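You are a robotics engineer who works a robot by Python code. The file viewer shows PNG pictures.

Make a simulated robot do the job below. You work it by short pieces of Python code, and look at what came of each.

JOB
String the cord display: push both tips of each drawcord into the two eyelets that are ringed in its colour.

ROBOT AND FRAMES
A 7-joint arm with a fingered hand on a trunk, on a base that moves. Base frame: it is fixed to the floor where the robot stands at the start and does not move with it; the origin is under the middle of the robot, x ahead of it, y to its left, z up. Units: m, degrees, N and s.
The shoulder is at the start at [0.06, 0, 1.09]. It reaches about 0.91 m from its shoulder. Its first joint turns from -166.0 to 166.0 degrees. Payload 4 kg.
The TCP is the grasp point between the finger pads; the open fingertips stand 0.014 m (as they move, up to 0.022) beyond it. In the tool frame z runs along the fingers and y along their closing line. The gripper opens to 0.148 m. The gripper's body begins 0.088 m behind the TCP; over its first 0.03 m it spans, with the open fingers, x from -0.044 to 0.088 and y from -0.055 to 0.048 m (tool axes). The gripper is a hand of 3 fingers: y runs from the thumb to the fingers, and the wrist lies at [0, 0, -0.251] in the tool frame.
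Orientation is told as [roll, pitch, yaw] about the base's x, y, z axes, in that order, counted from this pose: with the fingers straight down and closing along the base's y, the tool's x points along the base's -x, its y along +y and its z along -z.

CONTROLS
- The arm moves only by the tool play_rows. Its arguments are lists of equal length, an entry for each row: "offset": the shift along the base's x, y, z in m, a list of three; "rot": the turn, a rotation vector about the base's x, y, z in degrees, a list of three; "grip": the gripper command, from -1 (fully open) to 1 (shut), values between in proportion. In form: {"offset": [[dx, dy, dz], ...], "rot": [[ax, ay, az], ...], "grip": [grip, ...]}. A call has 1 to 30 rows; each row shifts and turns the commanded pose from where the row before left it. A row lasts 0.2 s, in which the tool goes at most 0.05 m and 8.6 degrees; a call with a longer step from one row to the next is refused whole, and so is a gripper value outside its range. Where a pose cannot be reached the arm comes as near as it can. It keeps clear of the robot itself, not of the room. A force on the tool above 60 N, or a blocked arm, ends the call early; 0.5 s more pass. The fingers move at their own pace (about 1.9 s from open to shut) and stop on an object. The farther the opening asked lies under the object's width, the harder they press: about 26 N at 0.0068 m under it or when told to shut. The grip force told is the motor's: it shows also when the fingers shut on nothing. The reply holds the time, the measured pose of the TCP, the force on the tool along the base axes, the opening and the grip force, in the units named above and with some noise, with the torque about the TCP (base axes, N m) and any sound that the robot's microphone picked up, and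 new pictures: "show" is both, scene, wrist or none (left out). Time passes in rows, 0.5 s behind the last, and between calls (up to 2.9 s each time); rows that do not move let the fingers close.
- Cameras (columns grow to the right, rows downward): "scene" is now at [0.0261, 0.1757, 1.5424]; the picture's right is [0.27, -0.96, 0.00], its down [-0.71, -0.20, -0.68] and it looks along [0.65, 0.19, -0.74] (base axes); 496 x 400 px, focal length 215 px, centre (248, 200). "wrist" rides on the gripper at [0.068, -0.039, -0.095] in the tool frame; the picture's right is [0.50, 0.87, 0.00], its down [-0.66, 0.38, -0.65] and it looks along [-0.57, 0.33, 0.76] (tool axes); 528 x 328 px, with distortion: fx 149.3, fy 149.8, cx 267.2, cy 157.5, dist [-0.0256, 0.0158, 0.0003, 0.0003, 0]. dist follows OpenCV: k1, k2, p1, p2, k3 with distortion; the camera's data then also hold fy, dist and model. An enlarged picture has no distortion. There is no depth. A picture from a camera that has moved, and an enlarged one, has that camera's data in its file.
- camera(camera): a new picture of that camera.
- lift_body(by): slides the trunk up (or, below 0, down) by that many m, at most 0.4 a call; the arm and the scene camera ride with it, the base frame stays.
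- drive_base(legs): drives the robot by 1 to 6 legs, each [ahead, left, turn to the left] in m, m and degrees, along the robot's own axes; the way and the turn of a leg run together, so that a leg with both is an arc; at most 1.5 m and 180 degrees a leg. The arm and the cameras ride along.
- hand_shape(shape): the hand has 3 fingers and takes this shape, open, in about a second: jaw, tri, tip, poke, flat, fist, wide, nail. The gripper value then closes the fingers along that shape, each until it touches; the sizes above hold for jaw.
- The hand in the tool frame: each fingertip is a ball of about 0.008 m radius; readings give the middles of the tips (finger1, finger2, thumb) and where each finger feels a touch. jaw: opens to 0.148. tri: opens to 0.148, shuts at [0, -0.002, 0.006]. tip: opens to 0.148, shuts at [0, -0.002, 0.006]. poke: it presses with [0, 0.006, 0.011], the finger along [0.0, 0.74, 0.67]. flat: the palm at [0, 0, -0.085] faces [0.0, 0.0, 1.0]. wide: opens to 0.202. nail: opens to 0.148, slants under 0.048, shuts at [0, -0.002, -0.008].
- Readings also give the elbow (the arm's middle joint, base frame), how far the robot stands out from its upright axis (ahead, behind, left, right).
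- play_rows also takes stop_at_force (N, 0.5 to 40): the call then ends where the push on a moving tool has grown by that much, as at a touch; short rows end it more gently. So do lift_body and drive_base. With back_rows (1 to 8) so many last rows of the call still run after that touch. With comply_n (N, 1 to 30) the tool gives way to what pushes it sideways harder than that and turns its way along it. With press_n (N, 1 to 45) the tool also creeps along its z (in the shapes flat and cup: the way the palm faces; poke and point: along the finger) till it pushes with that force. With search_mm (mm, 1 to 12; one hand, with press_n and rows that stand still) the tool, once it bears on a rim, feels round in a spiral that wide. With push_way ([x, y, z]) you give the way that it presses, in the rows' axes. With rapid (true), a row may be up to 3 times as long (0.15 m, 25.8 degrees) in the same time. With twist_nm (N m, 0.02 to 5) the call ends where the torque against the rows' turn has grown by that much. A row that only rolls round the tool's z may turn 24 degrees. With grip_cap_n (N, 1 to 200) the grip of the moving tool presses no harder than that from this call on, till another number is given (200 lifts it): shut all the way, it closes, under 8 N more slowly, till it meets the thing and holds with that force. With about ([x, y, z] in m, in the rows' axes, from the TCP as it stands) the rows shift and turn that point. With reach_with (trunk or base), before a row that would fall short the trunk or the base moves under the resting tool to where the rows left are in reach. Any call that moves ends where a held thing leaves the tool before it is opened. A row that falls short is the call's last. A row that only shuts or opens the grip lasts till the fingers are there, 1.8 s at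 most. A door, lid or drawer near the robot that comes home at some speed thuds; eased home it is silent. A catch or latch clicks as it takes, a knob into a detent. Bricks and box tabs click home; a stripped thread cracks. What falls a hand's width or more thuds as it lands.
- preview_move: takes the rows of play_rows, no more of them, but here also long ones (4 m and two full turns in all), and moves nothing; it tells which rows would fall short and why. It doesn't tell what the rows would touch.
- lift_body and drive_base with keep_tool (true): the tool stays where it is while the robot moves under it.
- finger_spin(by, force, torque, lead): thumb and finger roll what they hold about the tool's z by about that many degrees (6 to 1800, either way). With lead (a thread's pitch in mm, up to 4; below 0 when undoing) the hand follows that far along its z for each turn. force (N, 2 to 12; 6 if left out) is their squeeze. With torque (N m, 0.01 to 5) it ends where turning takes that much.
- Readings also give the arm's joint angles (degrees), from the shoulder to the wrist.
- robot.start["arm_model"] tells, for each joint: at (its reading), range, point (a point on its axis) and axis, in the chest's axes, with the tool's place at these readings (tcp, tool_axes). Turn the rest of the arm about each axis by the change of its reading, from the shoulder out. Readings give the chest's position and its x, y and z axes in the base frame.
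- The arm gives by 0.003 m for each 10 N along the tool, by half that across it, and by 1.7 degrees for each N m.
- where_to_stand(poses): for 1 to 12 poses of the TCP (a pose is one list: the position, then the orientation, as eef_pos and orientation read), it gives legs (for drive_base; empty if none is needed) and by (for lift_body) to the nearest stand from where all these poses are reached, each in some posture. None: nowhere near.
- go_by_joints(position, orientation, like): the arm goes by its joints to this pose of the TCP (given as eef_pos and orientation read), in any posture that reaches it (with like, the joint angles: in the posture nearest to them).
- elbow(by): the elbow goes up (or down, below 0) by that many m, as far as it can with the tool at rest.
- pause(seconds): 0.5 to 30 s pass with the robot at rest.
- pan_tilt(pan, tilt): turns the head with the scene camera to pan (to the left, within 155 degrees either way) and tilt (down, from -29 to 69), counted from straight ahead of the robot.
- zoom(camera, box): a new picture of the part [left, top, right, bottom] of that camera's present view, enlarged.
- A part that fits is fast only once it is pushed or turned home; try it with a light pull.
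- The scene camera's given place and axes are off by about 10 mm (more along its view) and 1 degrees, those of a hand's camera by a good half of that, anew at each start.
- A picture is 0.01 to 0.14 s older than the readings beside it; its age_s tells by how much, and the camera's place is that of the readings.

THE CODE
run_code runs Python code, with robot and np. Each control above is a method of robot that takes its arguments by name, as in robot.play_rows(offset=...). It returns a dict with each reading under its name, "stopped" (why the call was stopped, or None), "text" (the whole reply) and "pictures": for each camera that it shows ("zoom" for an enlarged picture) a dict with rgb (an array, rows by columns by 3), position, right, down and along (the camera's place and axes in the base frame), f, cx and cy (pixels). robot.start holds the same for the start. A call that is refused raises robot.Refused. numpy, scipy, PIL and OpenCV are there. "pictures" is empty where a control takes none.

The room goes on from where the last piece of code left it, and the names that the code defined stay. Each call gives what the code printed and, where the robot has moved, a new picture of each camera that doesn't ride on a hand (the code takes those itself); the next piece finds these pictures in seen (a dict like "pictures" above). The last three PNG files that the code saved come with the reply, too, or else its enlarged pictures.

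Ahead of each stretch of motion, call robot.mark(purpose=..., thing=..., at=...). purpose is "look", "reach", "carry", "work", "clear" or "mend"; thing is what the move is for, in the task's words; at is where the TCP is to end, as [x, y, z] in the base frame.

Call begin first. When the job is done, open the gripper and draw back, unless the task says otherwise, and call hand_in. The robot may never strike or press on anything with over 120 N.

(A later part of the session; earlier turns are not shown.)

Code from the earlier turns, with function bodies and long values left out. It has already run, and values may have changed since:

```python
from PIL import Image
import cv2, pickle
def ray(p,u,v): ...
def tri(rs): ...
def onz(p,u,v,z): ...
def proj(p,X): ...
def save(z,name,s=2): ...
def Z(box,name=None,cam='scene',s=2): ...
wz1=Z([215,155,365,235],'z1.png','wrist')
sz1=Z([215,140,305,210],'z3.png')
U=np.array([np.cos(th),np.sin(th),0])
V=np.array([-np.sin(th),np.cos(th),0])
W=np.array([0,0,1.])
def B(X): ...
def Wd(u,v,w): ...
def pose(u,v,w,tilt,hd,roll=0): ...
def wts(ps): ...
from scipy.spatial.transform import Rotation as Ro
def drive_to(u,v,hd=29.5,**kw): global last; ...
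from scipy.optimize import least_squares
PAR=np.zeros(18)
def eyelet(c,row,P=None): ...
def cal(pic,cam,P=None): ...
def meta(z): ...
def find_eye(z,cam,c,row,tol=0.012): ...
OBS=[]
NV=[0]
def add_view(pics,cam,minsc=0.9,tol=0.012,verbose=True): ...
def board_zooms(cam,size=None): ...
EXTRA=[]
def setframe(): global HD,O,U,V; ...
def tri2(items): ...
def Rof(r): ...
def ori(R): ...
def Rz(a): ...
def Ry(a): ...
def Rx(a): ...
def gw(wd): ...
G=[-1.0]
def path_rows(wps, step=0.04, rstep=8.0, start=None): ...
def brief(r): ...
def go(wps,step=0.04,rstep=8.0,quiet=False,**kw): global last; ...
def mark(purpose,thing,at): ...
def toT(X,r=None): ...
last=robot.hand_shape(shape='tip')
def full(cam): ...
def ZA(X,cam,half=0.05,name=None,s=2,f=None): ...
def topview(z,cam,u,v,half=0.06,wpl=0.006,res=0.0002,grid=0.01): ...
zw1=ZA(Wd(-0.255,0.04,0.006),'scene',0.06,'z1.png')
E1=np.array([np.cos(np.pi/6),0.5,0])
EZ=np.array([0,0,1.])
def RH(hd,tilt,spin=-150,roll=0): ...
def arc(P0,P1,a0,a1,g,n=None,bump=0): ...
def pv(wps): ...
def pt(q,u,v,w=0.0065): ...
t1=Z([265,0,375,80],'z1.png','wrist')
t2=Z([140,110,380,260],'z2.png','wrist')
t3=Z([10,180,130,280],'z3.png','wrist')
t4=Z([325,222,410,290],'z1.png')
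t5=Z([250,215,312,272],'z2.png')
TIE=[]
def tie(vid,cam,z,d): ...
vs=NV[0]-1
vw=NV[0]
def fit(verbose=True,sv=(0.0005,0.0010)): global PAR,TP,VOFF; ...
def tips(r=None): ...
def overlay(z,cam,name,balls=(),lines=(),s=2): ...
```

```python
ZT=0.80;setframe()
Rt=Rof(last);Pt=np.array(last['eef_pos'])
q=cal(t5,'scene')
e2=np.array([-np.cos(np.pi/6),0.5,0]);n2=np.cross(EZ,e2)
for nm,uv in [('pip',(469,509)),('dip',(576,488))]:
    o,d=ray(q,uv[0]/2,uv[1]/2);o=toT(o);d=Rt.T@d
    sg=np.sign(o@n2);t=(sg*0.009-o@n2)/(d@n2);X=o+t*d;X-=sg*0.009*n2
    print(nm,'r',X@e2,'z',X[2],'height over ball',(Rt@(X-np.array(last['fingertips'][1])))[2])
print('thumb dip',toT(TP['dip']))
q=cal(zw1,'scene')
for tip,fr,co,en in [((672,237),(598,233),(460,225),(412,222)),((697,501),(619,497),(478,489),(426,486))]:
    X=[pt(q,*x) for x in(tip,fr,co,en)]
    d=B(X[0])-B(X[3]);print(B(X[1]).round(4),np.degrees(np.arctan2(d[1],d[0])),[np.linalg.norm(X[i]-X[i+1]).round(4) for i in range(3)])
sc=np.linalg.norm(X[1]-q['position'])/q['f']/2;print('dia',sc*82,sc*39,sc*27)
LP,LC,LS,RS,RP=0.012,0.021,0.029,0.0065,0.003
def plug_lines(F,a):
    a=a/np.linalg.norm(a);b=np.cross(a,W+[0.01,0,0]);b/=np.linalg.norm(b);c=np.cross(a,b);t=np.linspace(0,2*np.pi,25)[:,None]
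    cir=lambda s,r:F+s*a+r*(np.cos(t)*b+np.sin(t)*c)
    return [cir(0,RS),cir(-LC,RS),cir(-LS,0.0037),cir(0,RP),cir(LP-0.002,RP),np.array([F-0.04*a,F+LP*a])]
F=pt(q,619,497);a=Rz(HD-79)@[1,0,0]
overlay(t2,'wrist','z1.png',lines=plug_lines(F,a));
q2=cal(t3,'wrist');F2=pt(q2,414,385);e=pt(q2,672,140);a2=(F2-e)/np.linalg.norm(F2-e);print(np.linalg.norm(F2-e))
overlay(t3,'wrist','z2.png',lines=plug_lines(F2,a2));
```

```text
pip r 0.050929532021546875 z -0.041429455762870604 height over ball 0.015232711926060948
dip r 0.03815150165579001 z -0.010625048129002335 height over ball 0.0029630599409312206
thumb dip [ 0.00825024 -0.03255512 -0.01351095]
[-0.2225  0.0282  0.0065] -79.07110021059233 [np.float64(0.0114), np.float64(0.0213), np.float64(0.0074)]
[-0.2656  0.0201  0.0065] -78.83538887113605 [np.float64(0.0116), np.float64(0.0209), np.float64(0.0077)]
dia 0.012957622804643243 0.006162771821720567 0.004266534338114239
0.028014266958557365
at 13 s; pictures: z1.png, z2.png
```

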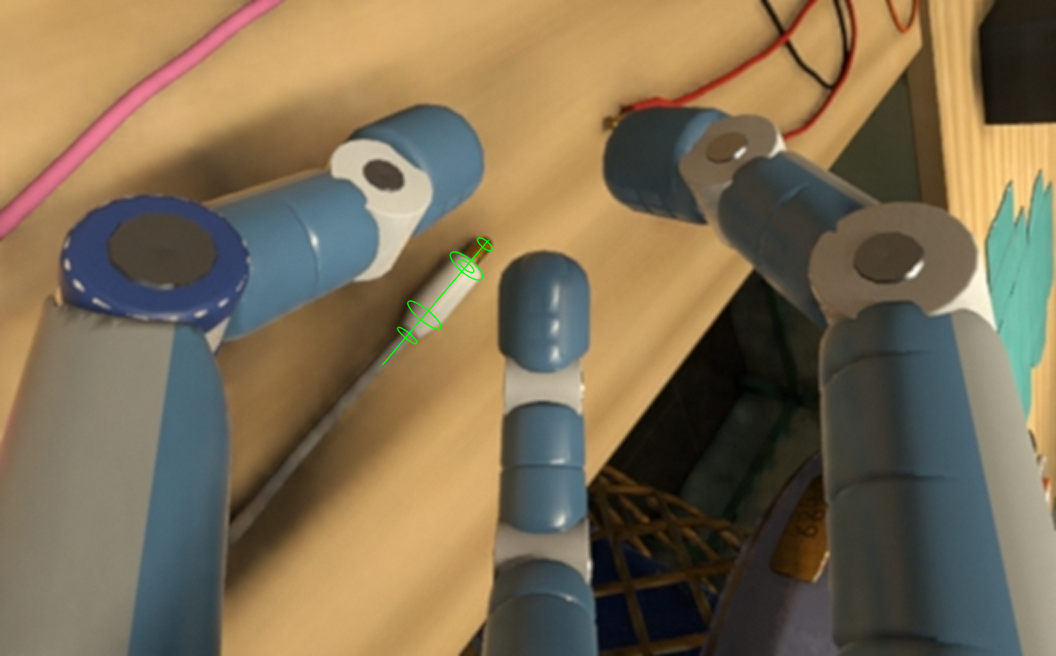

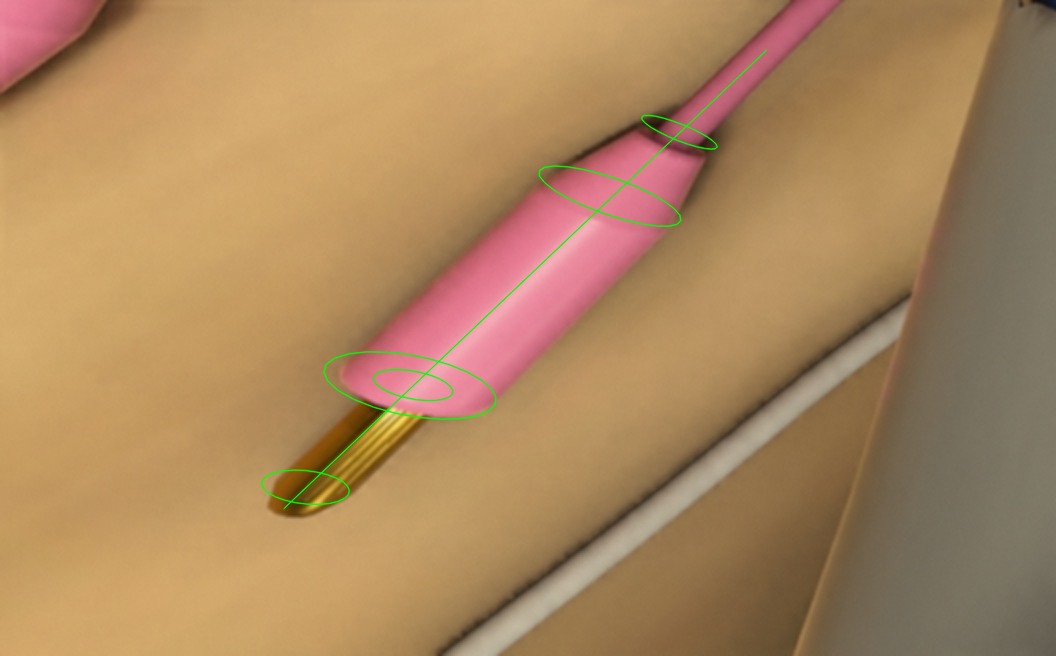

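```python
LP,LC,LS,RS,RP=0.012,0.0205,0.028,0.006,0.0027
q=cal(zw1,'scene');F=pt(q,598,233,0.006);hd=-79.
a=Rz(HD+hd)@[1,0,0];CP=-0.008*E1+0.0062*EZ
TILT=52
R=RH(hd,TILT);Q=F-0.017*a;Q[2]=ZT+0.008;Pg=Q-R@CP
mark('reach','white drawcord',Pg)
r=go([(Pg+W*0.012,R,gw(0.024),0.02)])
print([B(t).round(4) for t in tips()])
r=go([(Pg-W*0.002,R,None,0.002)],stop_at_force=2)
print([B(t).round(4) for t in tips()],B(Q))
t2=Z([190,100,340,220],'z1.png','wrist');overlay(t2,'wrist','z1.png',[(t,0.008) for t in tips()],plug_lines(F,a))
t5=ZA(Q,'scene',0.06);overlay(t5,'scene','z2.png',[(t,0.008) for t in tips()],plug_lines(F,a));
```

```text
t 14.4 B [-0.225   0.0453  0.0263] ori [ 33.   42.7 175.5] F [0.2, 0.3, -0.3] T [0.03, 0.01, 0.0] w 0.0236 gf 0.0 stop None
    fingertips: [[0.0174, 0.009, 0.0056], [-0.0164, 0.0099, 0.0055], [-0.0004, -0.0196, 0.0064]]
    joint angles: [-84.4, 83.2, -65.6, 92.1, 25.2, 62.4, 160.0]
    joints allow a turn about the tool's z of: [30.0, -360.0]
[array([-0.2208,  0.0293,  0.0383]), array([-0.2418,  0.0433,  0.0158]), array([-0.2089,  0.0497,  0.0142])]
t 16.1 B [-0.2244  0.0446  0.0199] ori [ 32.4  43.  175.1] F [0.6, 0.3, 0.5] T [0.04, 0.0, 0.01] w 0.0236 gf 0.0 stop stopped in row 6: the force on the tool changed by as much as was asked; the commanded pose now lies on the row's line, as far along as the tool got
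    fingertips: [[0.0174, 0.009, 0.0056], [-0.0164, 0.0099, 0.0055], [0.0002, -0.0183, 0.0064]]
    touch: [-, -, [-0.0045, -0.0211, 0.0151]]
    joint angles: [-84.4, 83.8, -65.3, 92.0, 25.7, 61.7, 160.7]
    joints allow a turn about the tool's z of: [30.0, -360.0]
    stopped in row 6: the force on the tool changed by as much as was asked; the commanded pose now lies on the row's line, as far along as the tool got
[array([-0.2203,  0.0286,  0.0318]), array([-0.2411,  0.0426,  0.0092]), array([-0.2088,  0.0482,  0.0089])] [-0.22548683  0.04486704  0.008     ]
at 16 s; pictures: scene, z1.png, z2.png
```

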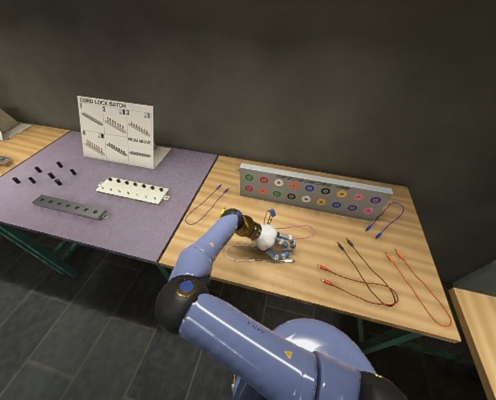

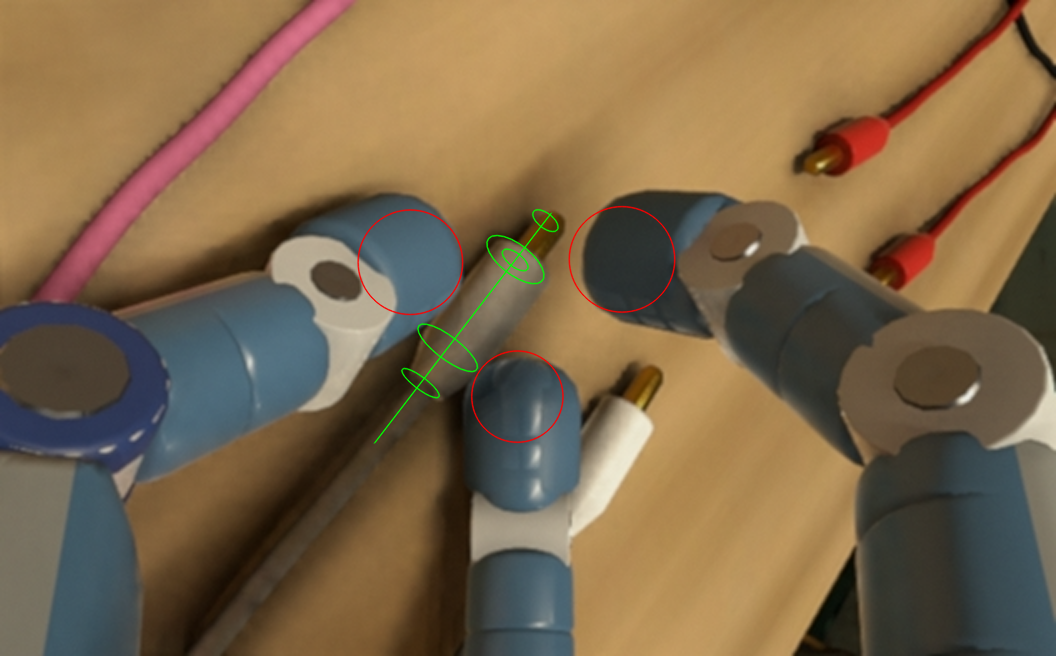

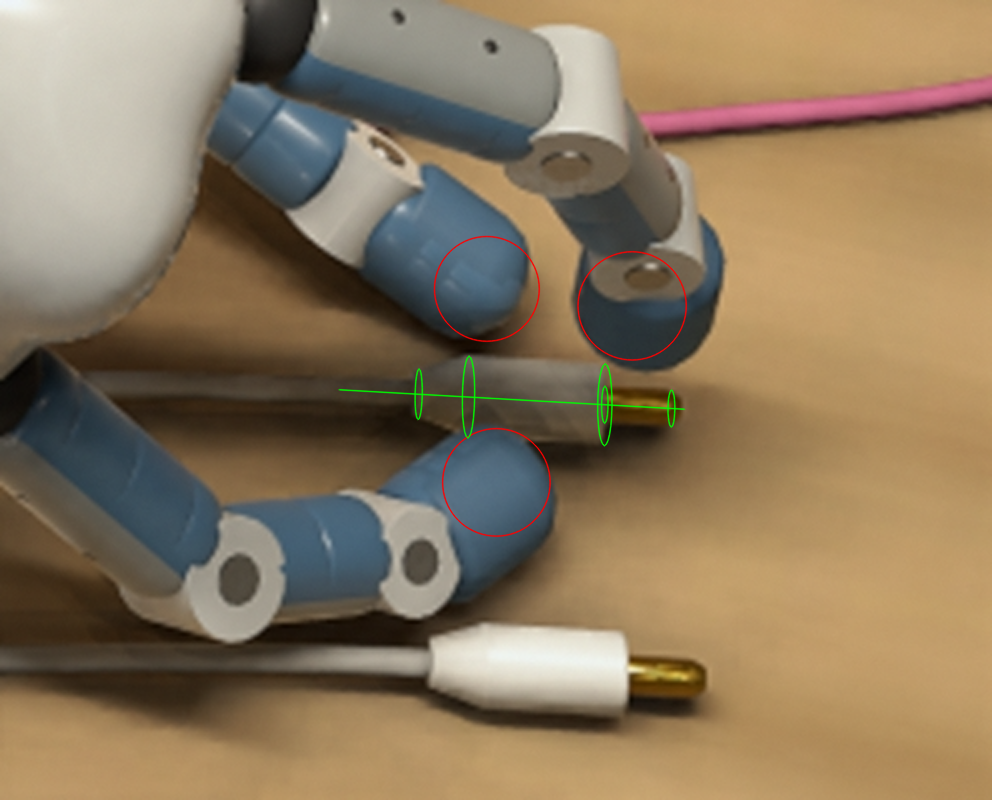

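```python
def rows(offs,grip=None,rots=None,quiet=False,**kw):
    global last
    g=G[0] if grip is None else grip
    gr=list(g) if np.ndim(g) else [g]*len(offs)
    last=robot.play_rows(offset=[[float(x) for x in o] for o in offs],rot=[[0,0,0]]*len(offs) if rots is None else rots,grip=[float(x) for x in gr],**kw)
    G[0]=gr[-1]
    if not quiet: brief(last)
    return last
Z3=np.zeros(3)
r=rows([-W*0.001,Z3,Z3],1.0)
print([B(t).round(4) for t in tips()],B(Q))
t2=Z([190,100,340,220],None,'wrist');overlay(t2,'wrist','z1.png',[(t,0.008) for t in tips()],plug_lines(F,a))
t5=ZA(Q,'scene',0.06);overlay(t5,'scene','z2.png',[(t,0.008) for t in tips()],plug_lines(F,a));
```

```text
t 17.2 B [-0.2237  0.0458  0.0199] ori [ 32.4  43.  175.1] F [-0.5, 0.2, 0.7] T [0.0, -0.02, -0.01] w 0.0099 gf 9.3 stop None
    mean force: [-0.37, 0.14, 0.24]
    fingertips: [[0.0056, 0.0031, 0.0065], [-0.0121, 0.0072, 0.0061], [0.0008, -0.016, 0.0062]]
    joint angles: [-84.4, 83.9, -65.2, 91.9, 25.7, 61.6, 160.7]
    joints allow a turn about the tool's z of: [30.0, -360.0]
[array([-0.2218,  0.0369,  0.0209]), array([-0.2356,  0.0428,  0.0107]), array([-0.2096,  0.0482,  0.0103])] [-0.22548683  0.04486704  0.008     ]
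at 17 s; pictures: scene, z1.png, z2.png
```

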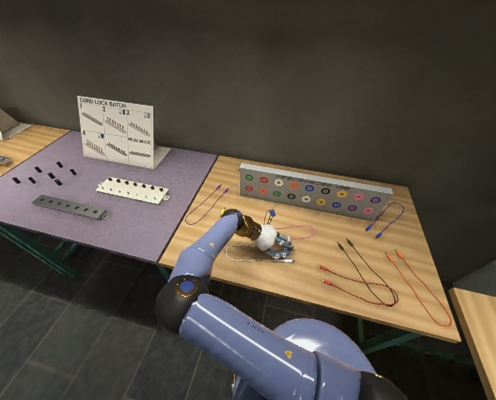

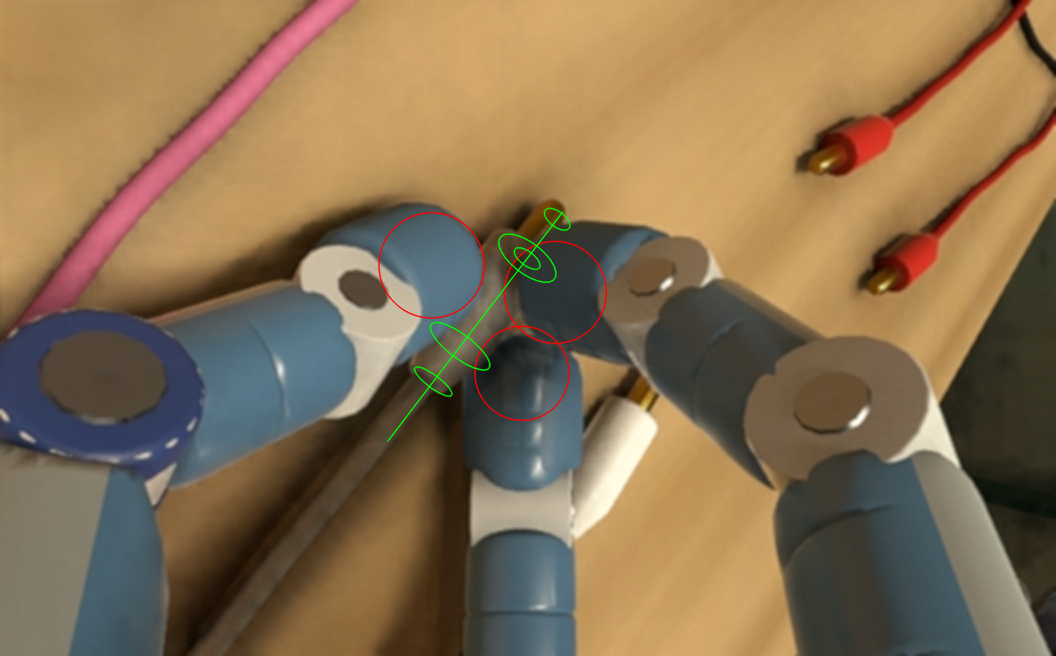

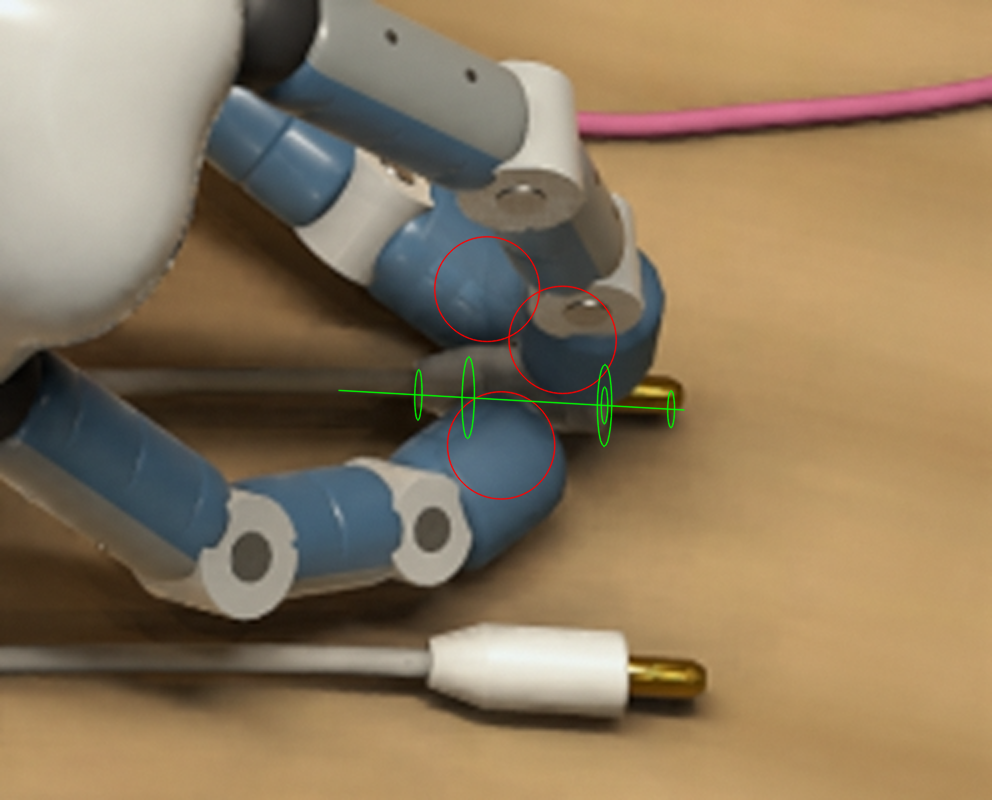

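```python
mark('carry','white drawcord',np.array(last['eef_pos'])+W*0.04)
r=rows([W*0.005,W*0.008,W*0.012,W*0.015])
print([B(t).round(4) for t in tips()])
print(r['text'])
Q=np.mean(tips()[1:],0)
t2=Z([215,110,315,190],'z1.png','wrist')
t5=ZA(Q,'scene',0.06,'z2.png')
```

```text
t 18.3 B [-0.2242  0.0464  0.0295] ori [ 32.5  43.1 175.1] F [0.3, 0.6, -0.1] T [0.02, 0.01, 0.03] w 0.0 gf 7.2 stop stopped in row 3: the held thing left the tool; the commanded pose is now the measured one
    fingertips: [[0.0051, 0.0031, 0.006], [-0.008, 0.0041, 0.0087], [-0.0003, -0.0097, 0.0073]]
    joint angles: [-84.7, 82.9, -65.8, 92.4, 25.1, 62.1, 160.3]
    joints allow a turn about the tool's z of: [30.0, -360.0]
    stopped in row 3: the held thing left the tool; the commanded pose is now the measured one
[array([-0.2227,  0.0382,  0.0305]), array([-0.2308,  0.0412,  0.0203]), array([-0.2156,  0.0455,  0.021 ])]
t: 18.3
eef_pos: [0.5011, 0.4133, 0.8295]
orientation: [32.5, 43.1, 175.1]
wrist_force: [0.3, 0.6, -0.1]
torque: [0.02, 0.01, 0.03]
grip_width: 0.0
grip_force: 7.2
shape: tip
fingertips: [[0.0051, 0.0031, 0.006], [-0.008, 0.0041, 0.0087], [-0.0003, -0.0097, 0.0073]]
joint angles: [-84.7, 82.9, -65.8, 92.4, 25.1, 62.1, 160.3]
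elbow: [0.1161, 0.4024, 1.1114]
joints allow a turn about the tool's z of: [30.0, -360.0]
trunk travel left (down, up): [-0.522, 0.068]
robot x, y, heading: [0.1631, 0.0523, 29.7]
stands out: [0.547, 0.343, 0.415, 0.316]
chest position: [0.1688, 0.0526, 1.0866]
chest axes: [[0.8702, 0.4927, -0.0001], [-0.4927, 0.8702, -0.0003], [0.0, 0.0003, 1.0]]
head pan, tilt: [15.9, 47.4]
stopped in row 3: the held thing left the tool; the commanded pose is now the measured one
at 18 s; pictures: scene, z1.png, z2.png
```

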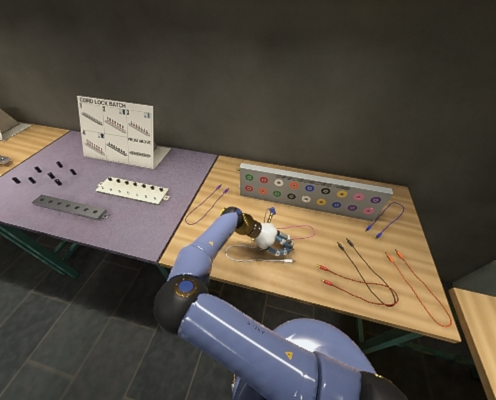

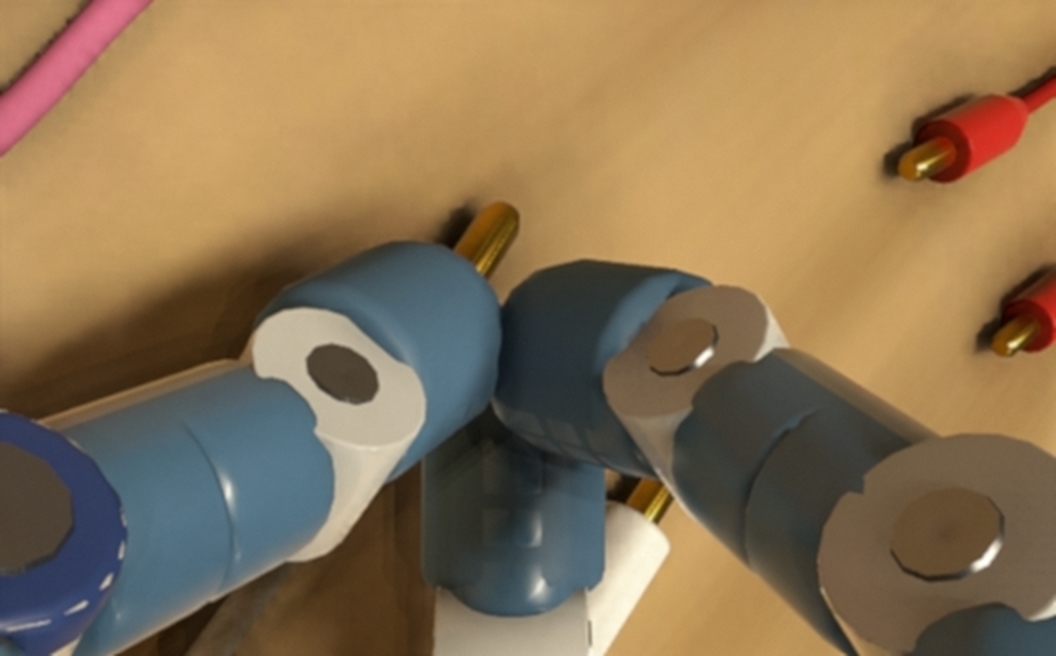

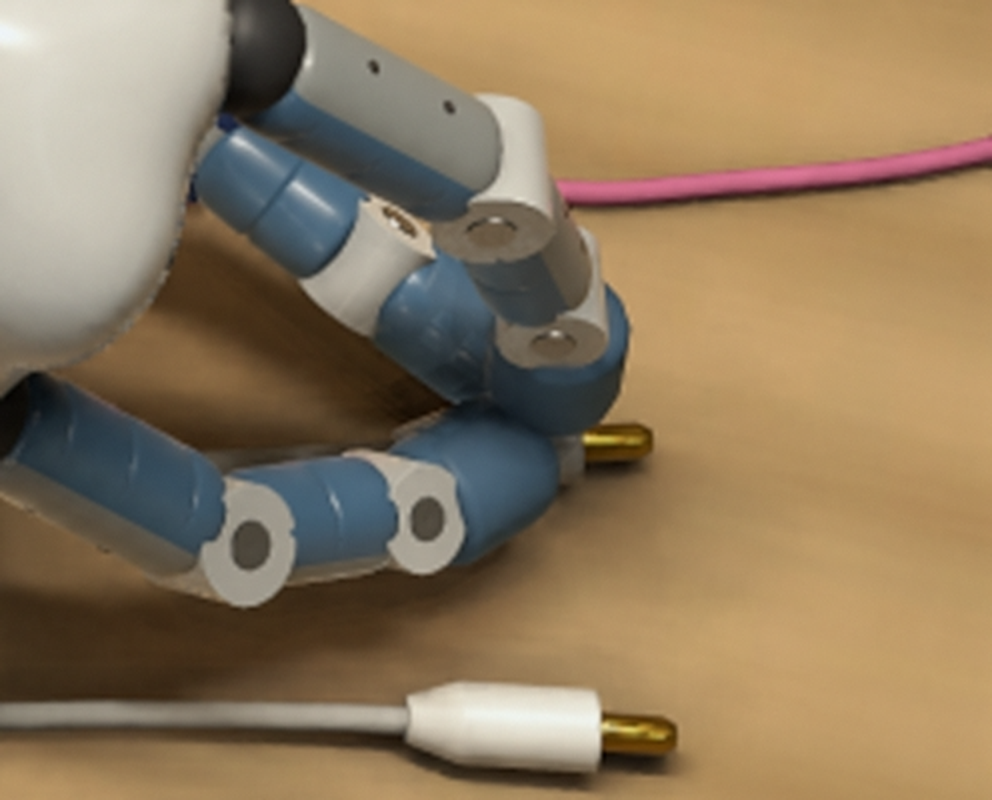

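```python
mark('mend','white drawcord',Pg)
r=rows([Z3],gw(0.024))
t5=ZA(Q,'scene',0.05,'z2.png')
t2=Z([215,110,315,190],'z1.png','wrist')
```

```text
t 19.3 B [-0.2244  0.0465  0.0296] ori [ 32.4  43.  175.2] F [0.3, 0.0, -0.3] T [-0.02, 0.04, 0.01] w 0.0238 gf 0.1 stop None
    mean force: [-0.05, 0.16, 0.34]
    fingertips: [[0.0171, 0.0101, 0.0056], [-0.0176, 0.01, 0.006], [0.0001, -0.0195, 0.0061]]
    joint angles: [-84.7, 82.9, -65.8, 92.4, 25.1, 62.1, 160.2]
    joints allow a turn about the tool's z of: [30.0, -360.0]
at 19 s; pictures: scene, z2.png, z1.png
```

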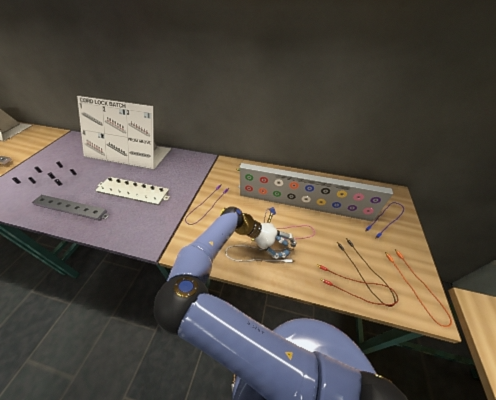

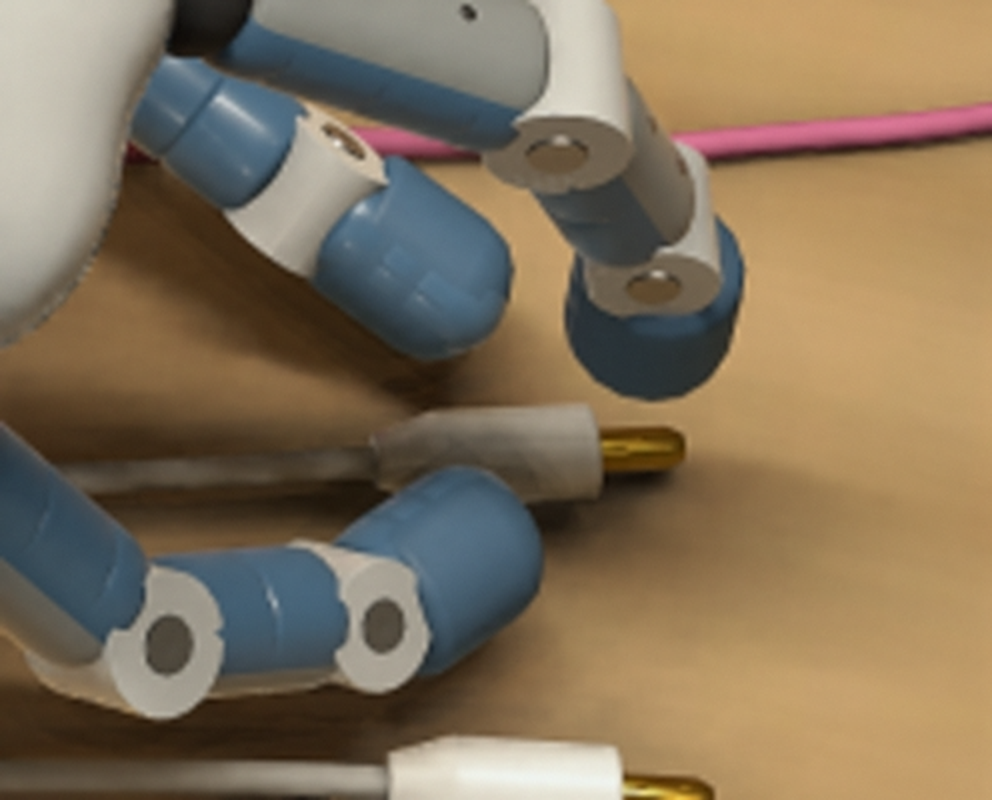

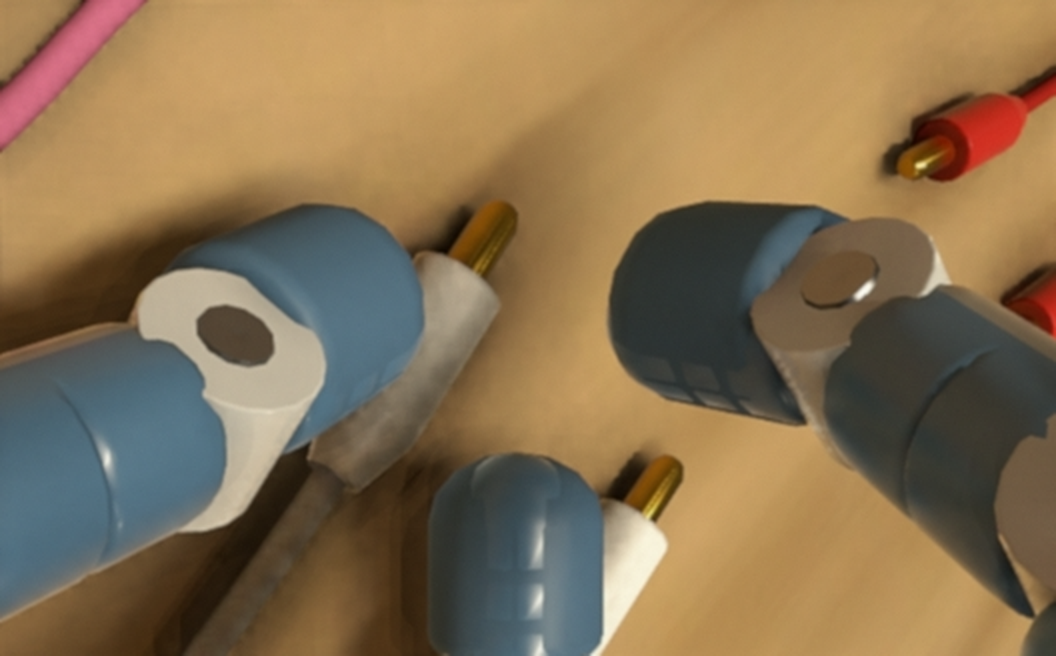

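```python
q=cal(t5,'scene');F=pt(q,598,451,0.006);e=pt(q,373,462,0.006);tp=pt(q,686,448,0.006)
d=B(tp)-B(e);hd=np.degrees(np.arctan2(d[1],d[0]));print(B(F),hd)
q=cal(t2,'wrist');e2_=pt(q,330,475,0.006);tp2=pt(q,500,218,0.006);d=B(tp2)-B(e2_);print(B(e2_),B(e),np.degrees(np.arctan2(d[1],d[0])))
a=Rz(HD+hd)@[1,0,0]
R=RH(hd,TILT);Q=F-0.015*a;Q[2]=ZT+0.008;Pg=Q-R@CP
r=go([(Pg+W*0.006,R,gw(0.021),0.02)],quiet=True)
r=go([(Pg-W*0.003,R,None,0.002)],stop_at_force=3)
print([B(t).round(4) for t in tips()],B(Q))
r=rows([Z3,Z3],gw(0.021),press_n=4,push_way=[0,0,-1])
print([B(t).round(4) for t in tips()],B(Q))
r=rows([Z3,Z3,Z3],gw(0.009),press_n=4,push_way=[0,0,-1],grip_cap_n=6)
print([B(t).round(4) for t in tips()],B(Q))
t5=ZA(Q,'scene',0.05,'z2.png')
t2=Z([215,110,315,190],'z1.png','wrist')
```

```text
[-0.21808817  0.0282114   0.006     ] -72.54746557778724
[-0.22755178  0.05524122  0.006     ] [-0.22698775  0.05607503  0.006     ] -73.43757118358202
t 21.4 B [-0.2224  0.0424  0.0202] ori [  32.5   43.  -178.6] F [-0.2, -1.2, 0.9] T [0.05, -0.03, -0.01] w 0.0219 gf 0.0 stop stopped in row 5: the force on the tool changed by as much as was asked; the commanded pose now lies on the row's line, as far along as the tool got
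    fingertips: [[0.0156, 0.0101, 0.0055], [-0.0161, 0.0086, 0.0054], [-0.0007, -0.0179, 0.0054]]
    touch: [-, -, [-0.0049, -0.0203, 0.0149]]
    joint angles: [-87.0, 82.8, -64.7, 96.9, 25.2, 54.6, 157.2]
    joints allow a turn about the tool's z of: [40.0, -360.0]
    stopped in row 5: the force on the tool changed by as much as was asked; the commanded pose now lies on the row's line, as far along as the tool got
[array([-0.2186,  0.027 ,  0.0314]), array([-0.2377,  0.0393,  0.0093]), array([-0.2085,  0.0485,  0.0094])] [-0.2225869   0.04252088  0.008     ]
t 22.0 B [-0.223   0.0424  0.0206] ori [  32.4   43.  -178.8] F [-0.3, 1.3, 3.5] T [0.07, -0.03, 0.01] w 0.0211 gf 0.0 stop None
    mean force: [0.27, 0.42, 2.79]
    fingertips: [[0.0156, 0.0101, 0.0055], [-0.0161, 0.0086, 0.0054], [-0.0003, -0.0181, 0.0063]]
    touch: [-, -, [-0.0044, -0.0206, 0.0147]]
    joint angles: [-87.2, 82.8, -64.7, 97.1, 25.2, 54.5, 157.2]
    joints allow a turn about the tool's z of: [40.0, -360.0]
[array([-0.2192,  0.0271,  0.0318]), array([-0.2382,  0.0394,  0.0097]), array([-0.2084,  0.0479,  0.0094])] [-0.2225869   0.04252088  0.008     ]
t 24.0 B [-0.2227  0.0421  0.0179] ori [  32.3   43.  -178.8] F [0.1, 2.0, 3.7] T [0.01, -0.03, 0.03] w 0.0114 gf 6.0 stop None
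    mean force: [0.47, 0.87, 3.11]
    fingertips: [[0.0054, 0.0031, 0.0018], [-0.0095, 0.0082, 0.0045], [-0.0001, -0.0122, 0.0053]]
    touch: [-, [-0.008, 0.0018, 0.0059], [-0.0044, -0.0101, 0.0088]]
    joint angles: [-87.1, 83.1, -64.5, 96.9, 25.3, 54.4, 157.3]
    joints allow a turn about the tool's z of: [40.0, -360.0]
[array([-0.2211,  0.037 ,  0.0217]), array([-0.2337,  0.0376,  0.0118]), array([-0.2126,  0.0449,  0.0098])] [-0.2225869   0.04252088  0.008     ]
at 24 s; pictures: scene, z2.png, z1.png
```

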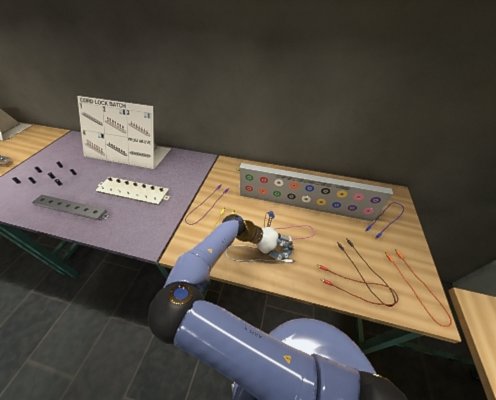

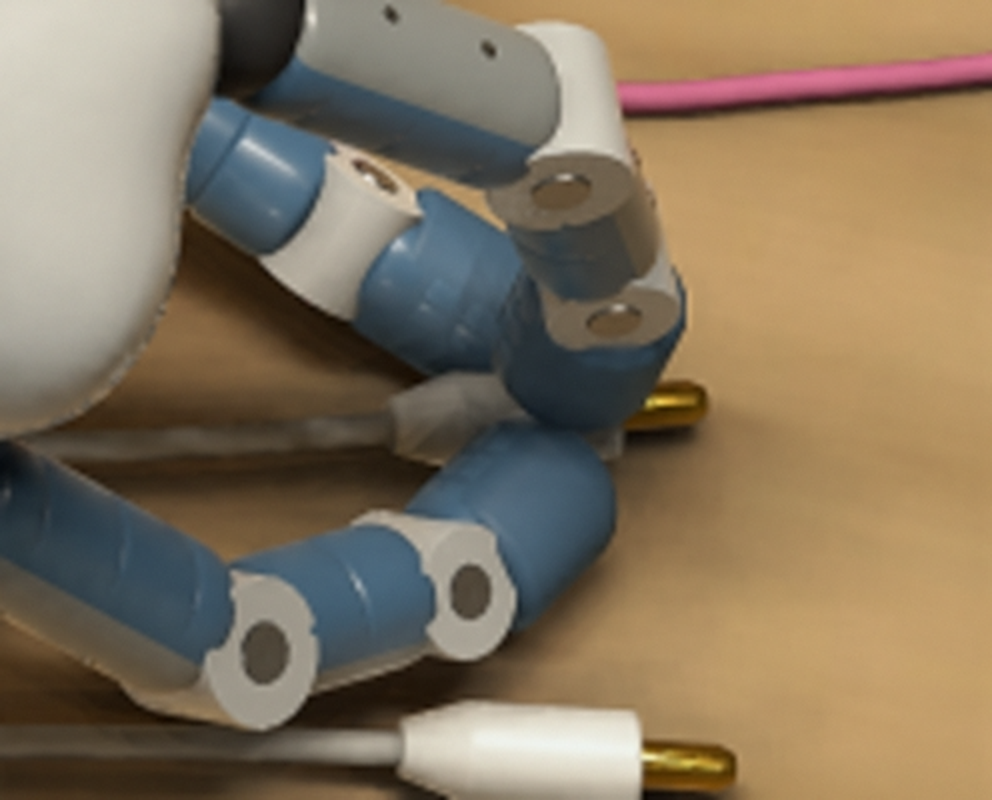

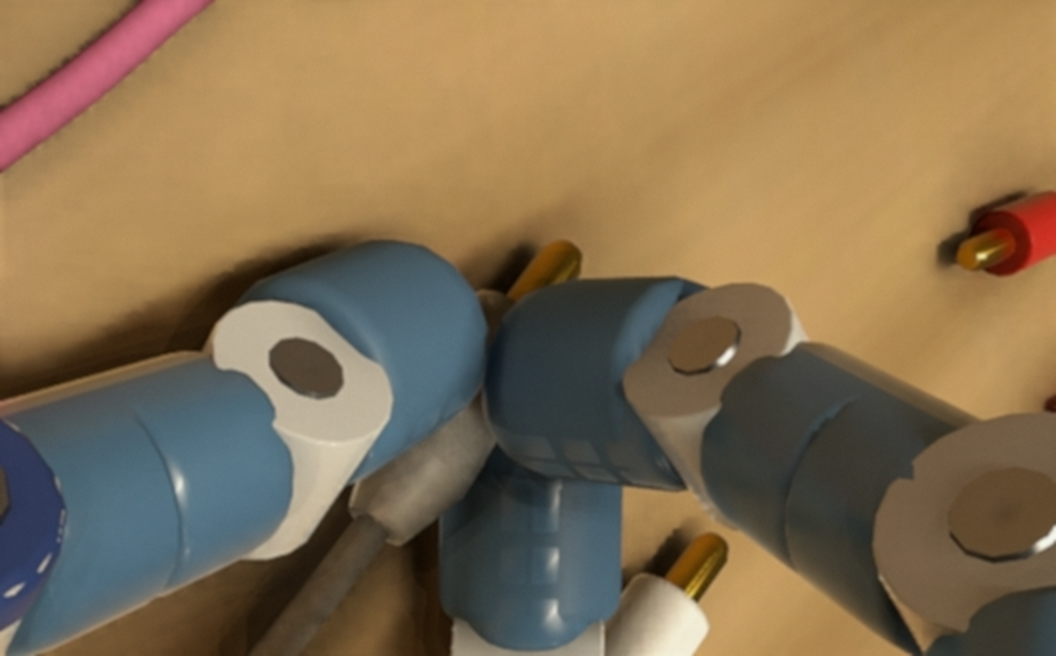

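```python
mark('carry','white drawcord',np.array(last['eef_pos'])+W*0.04)
r=rows([W*0.004,W*0.006,W*0.008,W*0.008,W*0.008])
print([B(t).round(4) for t in tips()])
Q=np.mean(tips()[1:],0)
t2=Z([215,110,315,190],'z1.png','wrist')
t5=ZA(Q,'scene',0.05,'z2.png')
```

```text
t 25.4 B [-0.2237  0.0412  0.0499] ori [  32.5   42.9 -178.9] F [0.3, 0.0, 0.8] T [0.01, -0.01, -0.02] w 0.0122 gf 6.2 stop None
    fingertips: [[0.0054, 0.0031, 0.0018], [-0.0108, 0.007, 0.0052], [0.0, -0.0128, 0.0047]]
    touch: [-, [-0.0084, 0.0012, 0.0064], [-0.0037, -0.0091, 0.0061]]
    joint angles: [-88.0, 79.7, -66.9, 98.7, 23.5, 55.7, 155.3]
    joints allow a turn about the tool's z of: [40.0, -360.0]
[array([-0.2221,  0.0361,  0.0537]), array([-0.2345,  0.0373,  0.0421]), array([-0.2132,  0.0447,  0.042 ])]
at 25 s; pictures: scene, z1.png, z2.png
```

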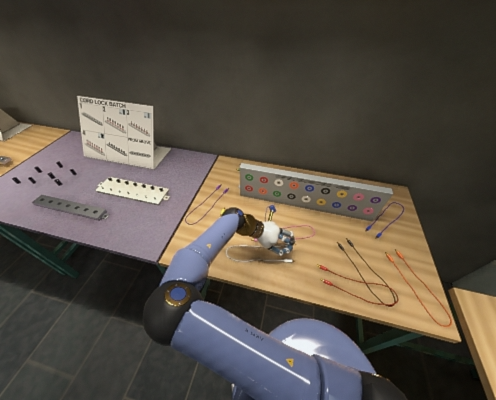

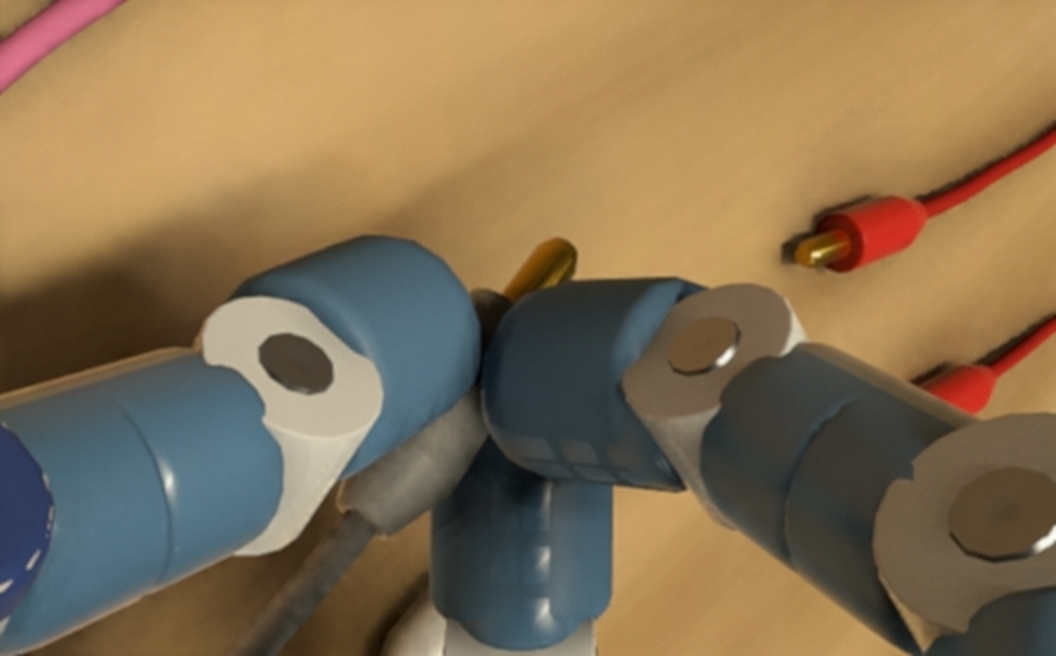

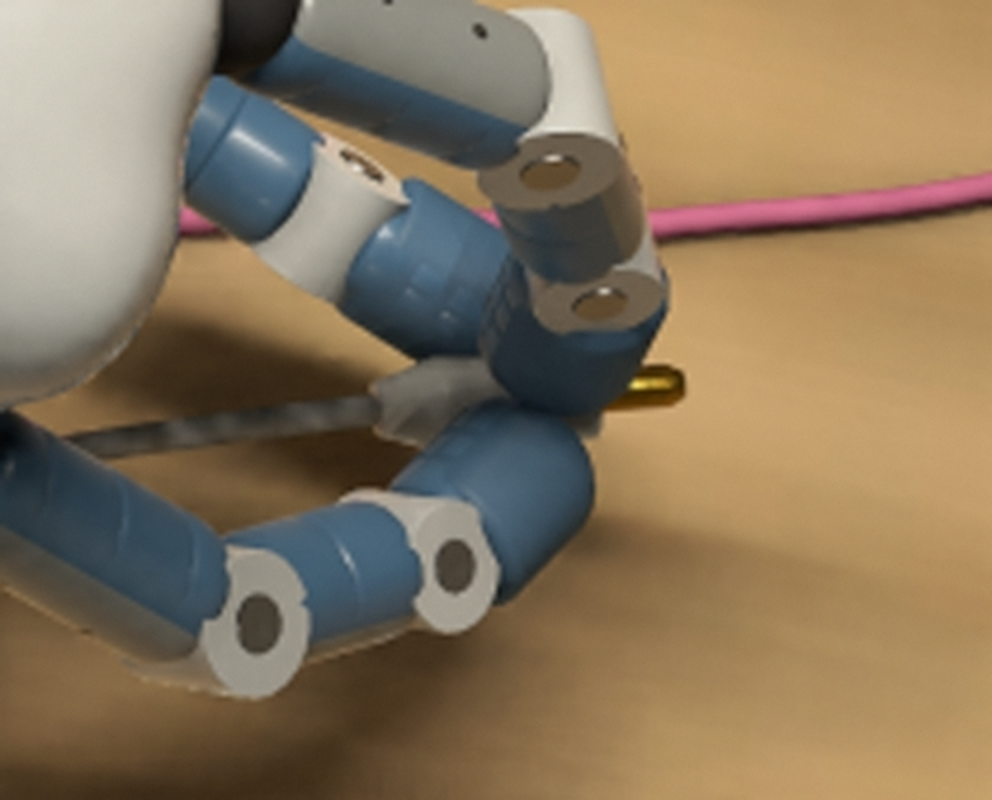

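```python
Xt,e1=tri2([(t2,'wrist',554,260),(t5,'scene',668,385)]);Xr,e2_=tri2([(t2,'wrist',362,510),(t5,'scene',376,410)])
a=(Xt-Xr)/np.linalg.norm(Xt-Xr);print(np.linalg.norm(Xt-Xr),e1,e2_,'hd',np.degrees(np.arctan2(a@V,a@U)),'pitch',np.degrees(np.arcsin(a[2])))
F=Xt-(LP-RP)*a
b=np.cross(W,a);b/=np.linalg.norm(b);c=np.cross(a,b)
for t in tips(): print(np.round([(t-F)@a,(t-F)@b,(t-F)@c],4))
overlay(t2,'wrist','z1.png',[(t,0.008) for t in tips()],plug_lines(F,a));overlay(t5,'scene','z2.png',[(t,0.008) for t in tips()],plug_lines(F,a));
```

```text
0.03726495649236164 [np.float64(0.0003547788949801479), np.float64(0.00035477889497996886)] [np.float64(0.00023854032858317003), np.float64(0.00023854032858322915)] hd -71.49395467721214 pitch 2.313158068784222
[-0.0081 -0.0013  0.0148]
[-0.0136 -0.0127  0.0035]
[-0.0138  0.0099  0.0033]
at 25 s; pictures: z1.png, z2.png
```

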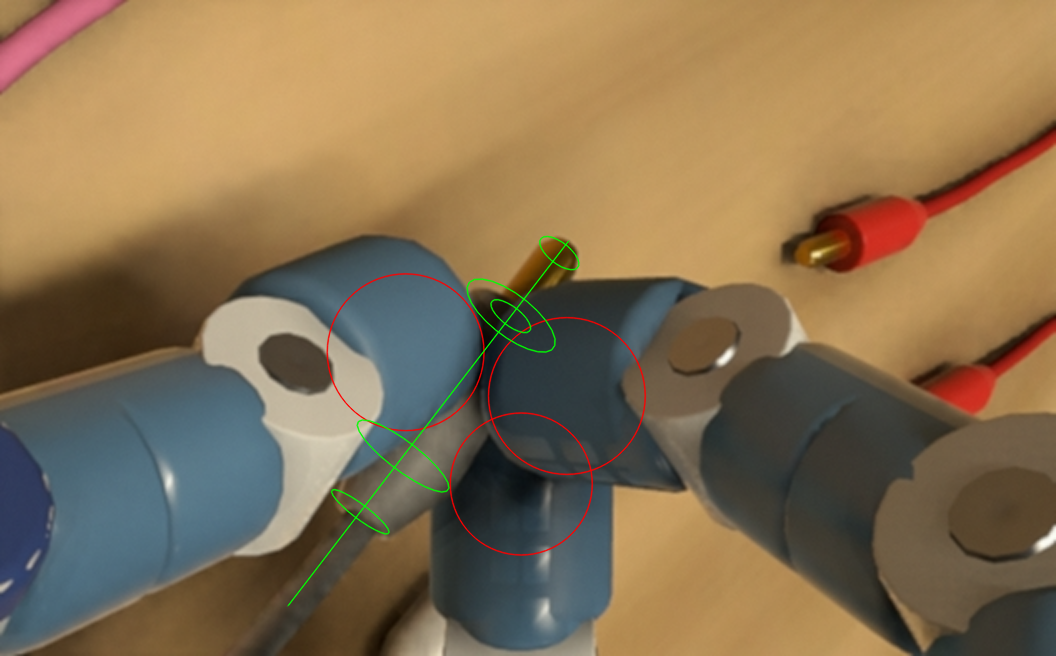

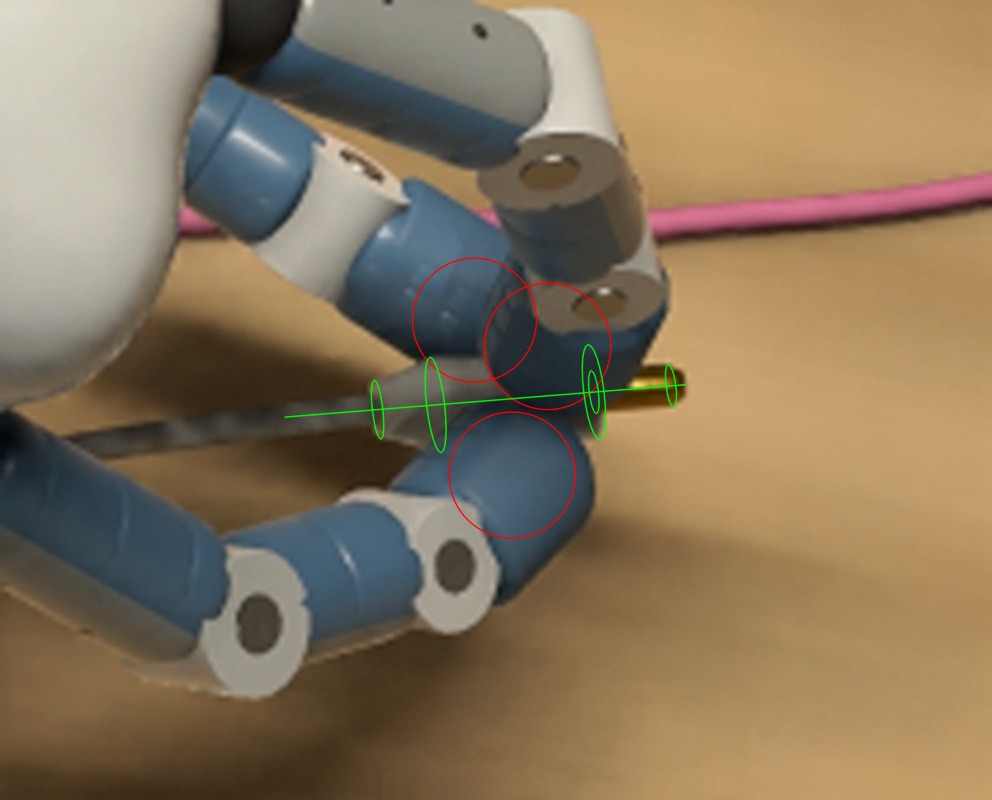

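```python
def disc(z,cam,uv,e,off=0.009):
    q=cal(z,cam);Rt=Rof(last);n=np.cross(EZ,e);o,d=ray(q,uv[0]/2,uv[1]/2);o=toT(o);d=Rt.T@d
    sg=np.sign(o@n);t=(sg*off-o@n)/(d@n);X=o+t*d;X-=sg*off*n
    return X
Pt=np.array(last['eef_pos']);Rt=Rof(last)
for nm,z,cam,uv in [('dip',t2,'wrist',(705,345)),('pip',t2,'wrist',(1015,512)),('dip',t5,'scene',(600,302)),('pip',t5,'scene',(550,173))]:
    X=disc(z,cam,uv,E1);Xw=Pt+Rt@X
    print(nm,cam,'r,z',round(X@E1,4),round(X[2],4),'plug frame',np.round([(Xw-F)@a,(Xw-F)@b,(Xw-F)@c],4))
FT=toT(F);AT=Rt.T@a;print(FT,AT)
```

```text
dip wrist r,z 0.0243 -0.0111 plug frame [-0.0062 -0.0013  0.0369]
pip wrist r,z 0.0424 -0.0394 plug frame [-0.016  -0.0011  0.0691]
dip scene r,z 0.0267 -0.0136 plug frame [-0.0065 -0.0013  0.0404]
pip scene r,z 0.0434 -0.0408 plug frame [-0.0164 -0.0011  0.0708]
[ 0.00091023 -0.00123562  0.017564  ] [0.5730034  0.30535279 0.76054374]
at 25 s; pictures: none, as the robot has not moved
```

```python
def align(R,AT,target=None):
    # turn about the vertical, then about the horizontal cross axis, so that AT points along target
    t=U if target is None else target
    a=R@AT;dy=np.degrees(np.arctan2(t[1],t[0])-np.arctan2(a[1],a[0]));R1=Rz(dy)@R;a=R1@AT
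    ax=np.cross(a,t);s=np.linalg.norm(ax)
    return (Ro.from_rotvec(ax/s*np.arctan2(s,a@t)).as_matrix() if s>1e-9 else np.eye(3))@R1
def smooth(P1,R1,g=None,bump=0.0,via=None,step=0.03,rstep=7.0):
    P0=np.array(last['eef_pos']);Ra=Rof(last);rv=Ro.from_matrix(R1@Ra.T).as_rotvec(degrees=True)
    C=(P0+P1)/2+W*2*bump if via is None else via
    ts=np.linspace(0,1,201)[:,None];cur=(1-ts)**2*P0+2*ts*(1-ts)*C+ts**2*P1
    sl=np.r_[0,np.cumsum(np.linalg.norm(np.diff(cur,axis=0),axis=1))]
    n=int(np.ceil(max(sl[-1]/step,np.linalg.norm(rv)/rstep,1)))
    out=[]
    for t in np.linspace(0,1,n+1)[1:]:
        out.append((np.array([np.interp(t*sl[-1],sl,cur[:,k]) for k in range(3)]),Ro.from_rotvec(rv*t,degrees=True).as_matrix()@Ra,g,0.049))
    return out
E=eyelet(4,0);Ri=align(Rof(last),AT);Pi=E-U*(LP+0.018)-Ri@FT
wp=smooth(Pi,Ri,bump=0.015);pv(wp)
mark('carry','white drawcord',E-Ri@FT)
r=go(wp,rstep=8.5);print(last['elbow'])
t2=Z([215,95,335,185],'z1.png','wrist')
t5=ZA(E-U*0.03,'scene',0.07,'z2.png')
```

```text
every row is in reach
fingertips at the last pose, as now bent (base frame): [[0.686, 0.468, 0.875], [0.686, 0.456, 0.865], [0.675, 0.475, 0.864]]
t 28.2 B [-0.0417 -0.0009  0.0704] ori [  30.9   41.5 -108.6] F [0.3, 0.0, -0.4] T [-0.01, -0.03, 0.0] w 0.0122 gf 6.6 stop None
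    fingertips: [[0.0054, 0.0031, 0.0018], [-0.0111, 0.0053, 0.0053], [0.0, -0.0128, 0.0047]]
    touch: [-, [-0.0098, -0.0007, 0.0071], [-0.0045, -0.0092, 0.0071]]
    joint angles: [-48.5, 50.5, -41.0, 115.2, -14.4, -24.8, 108.3]
    joints allow a turn about the tool's z of: [230.0, -360.0]
[0.3014, 0.348, 1.2766]
at 28 s; pictures: scene, z1.png, z2.png
```

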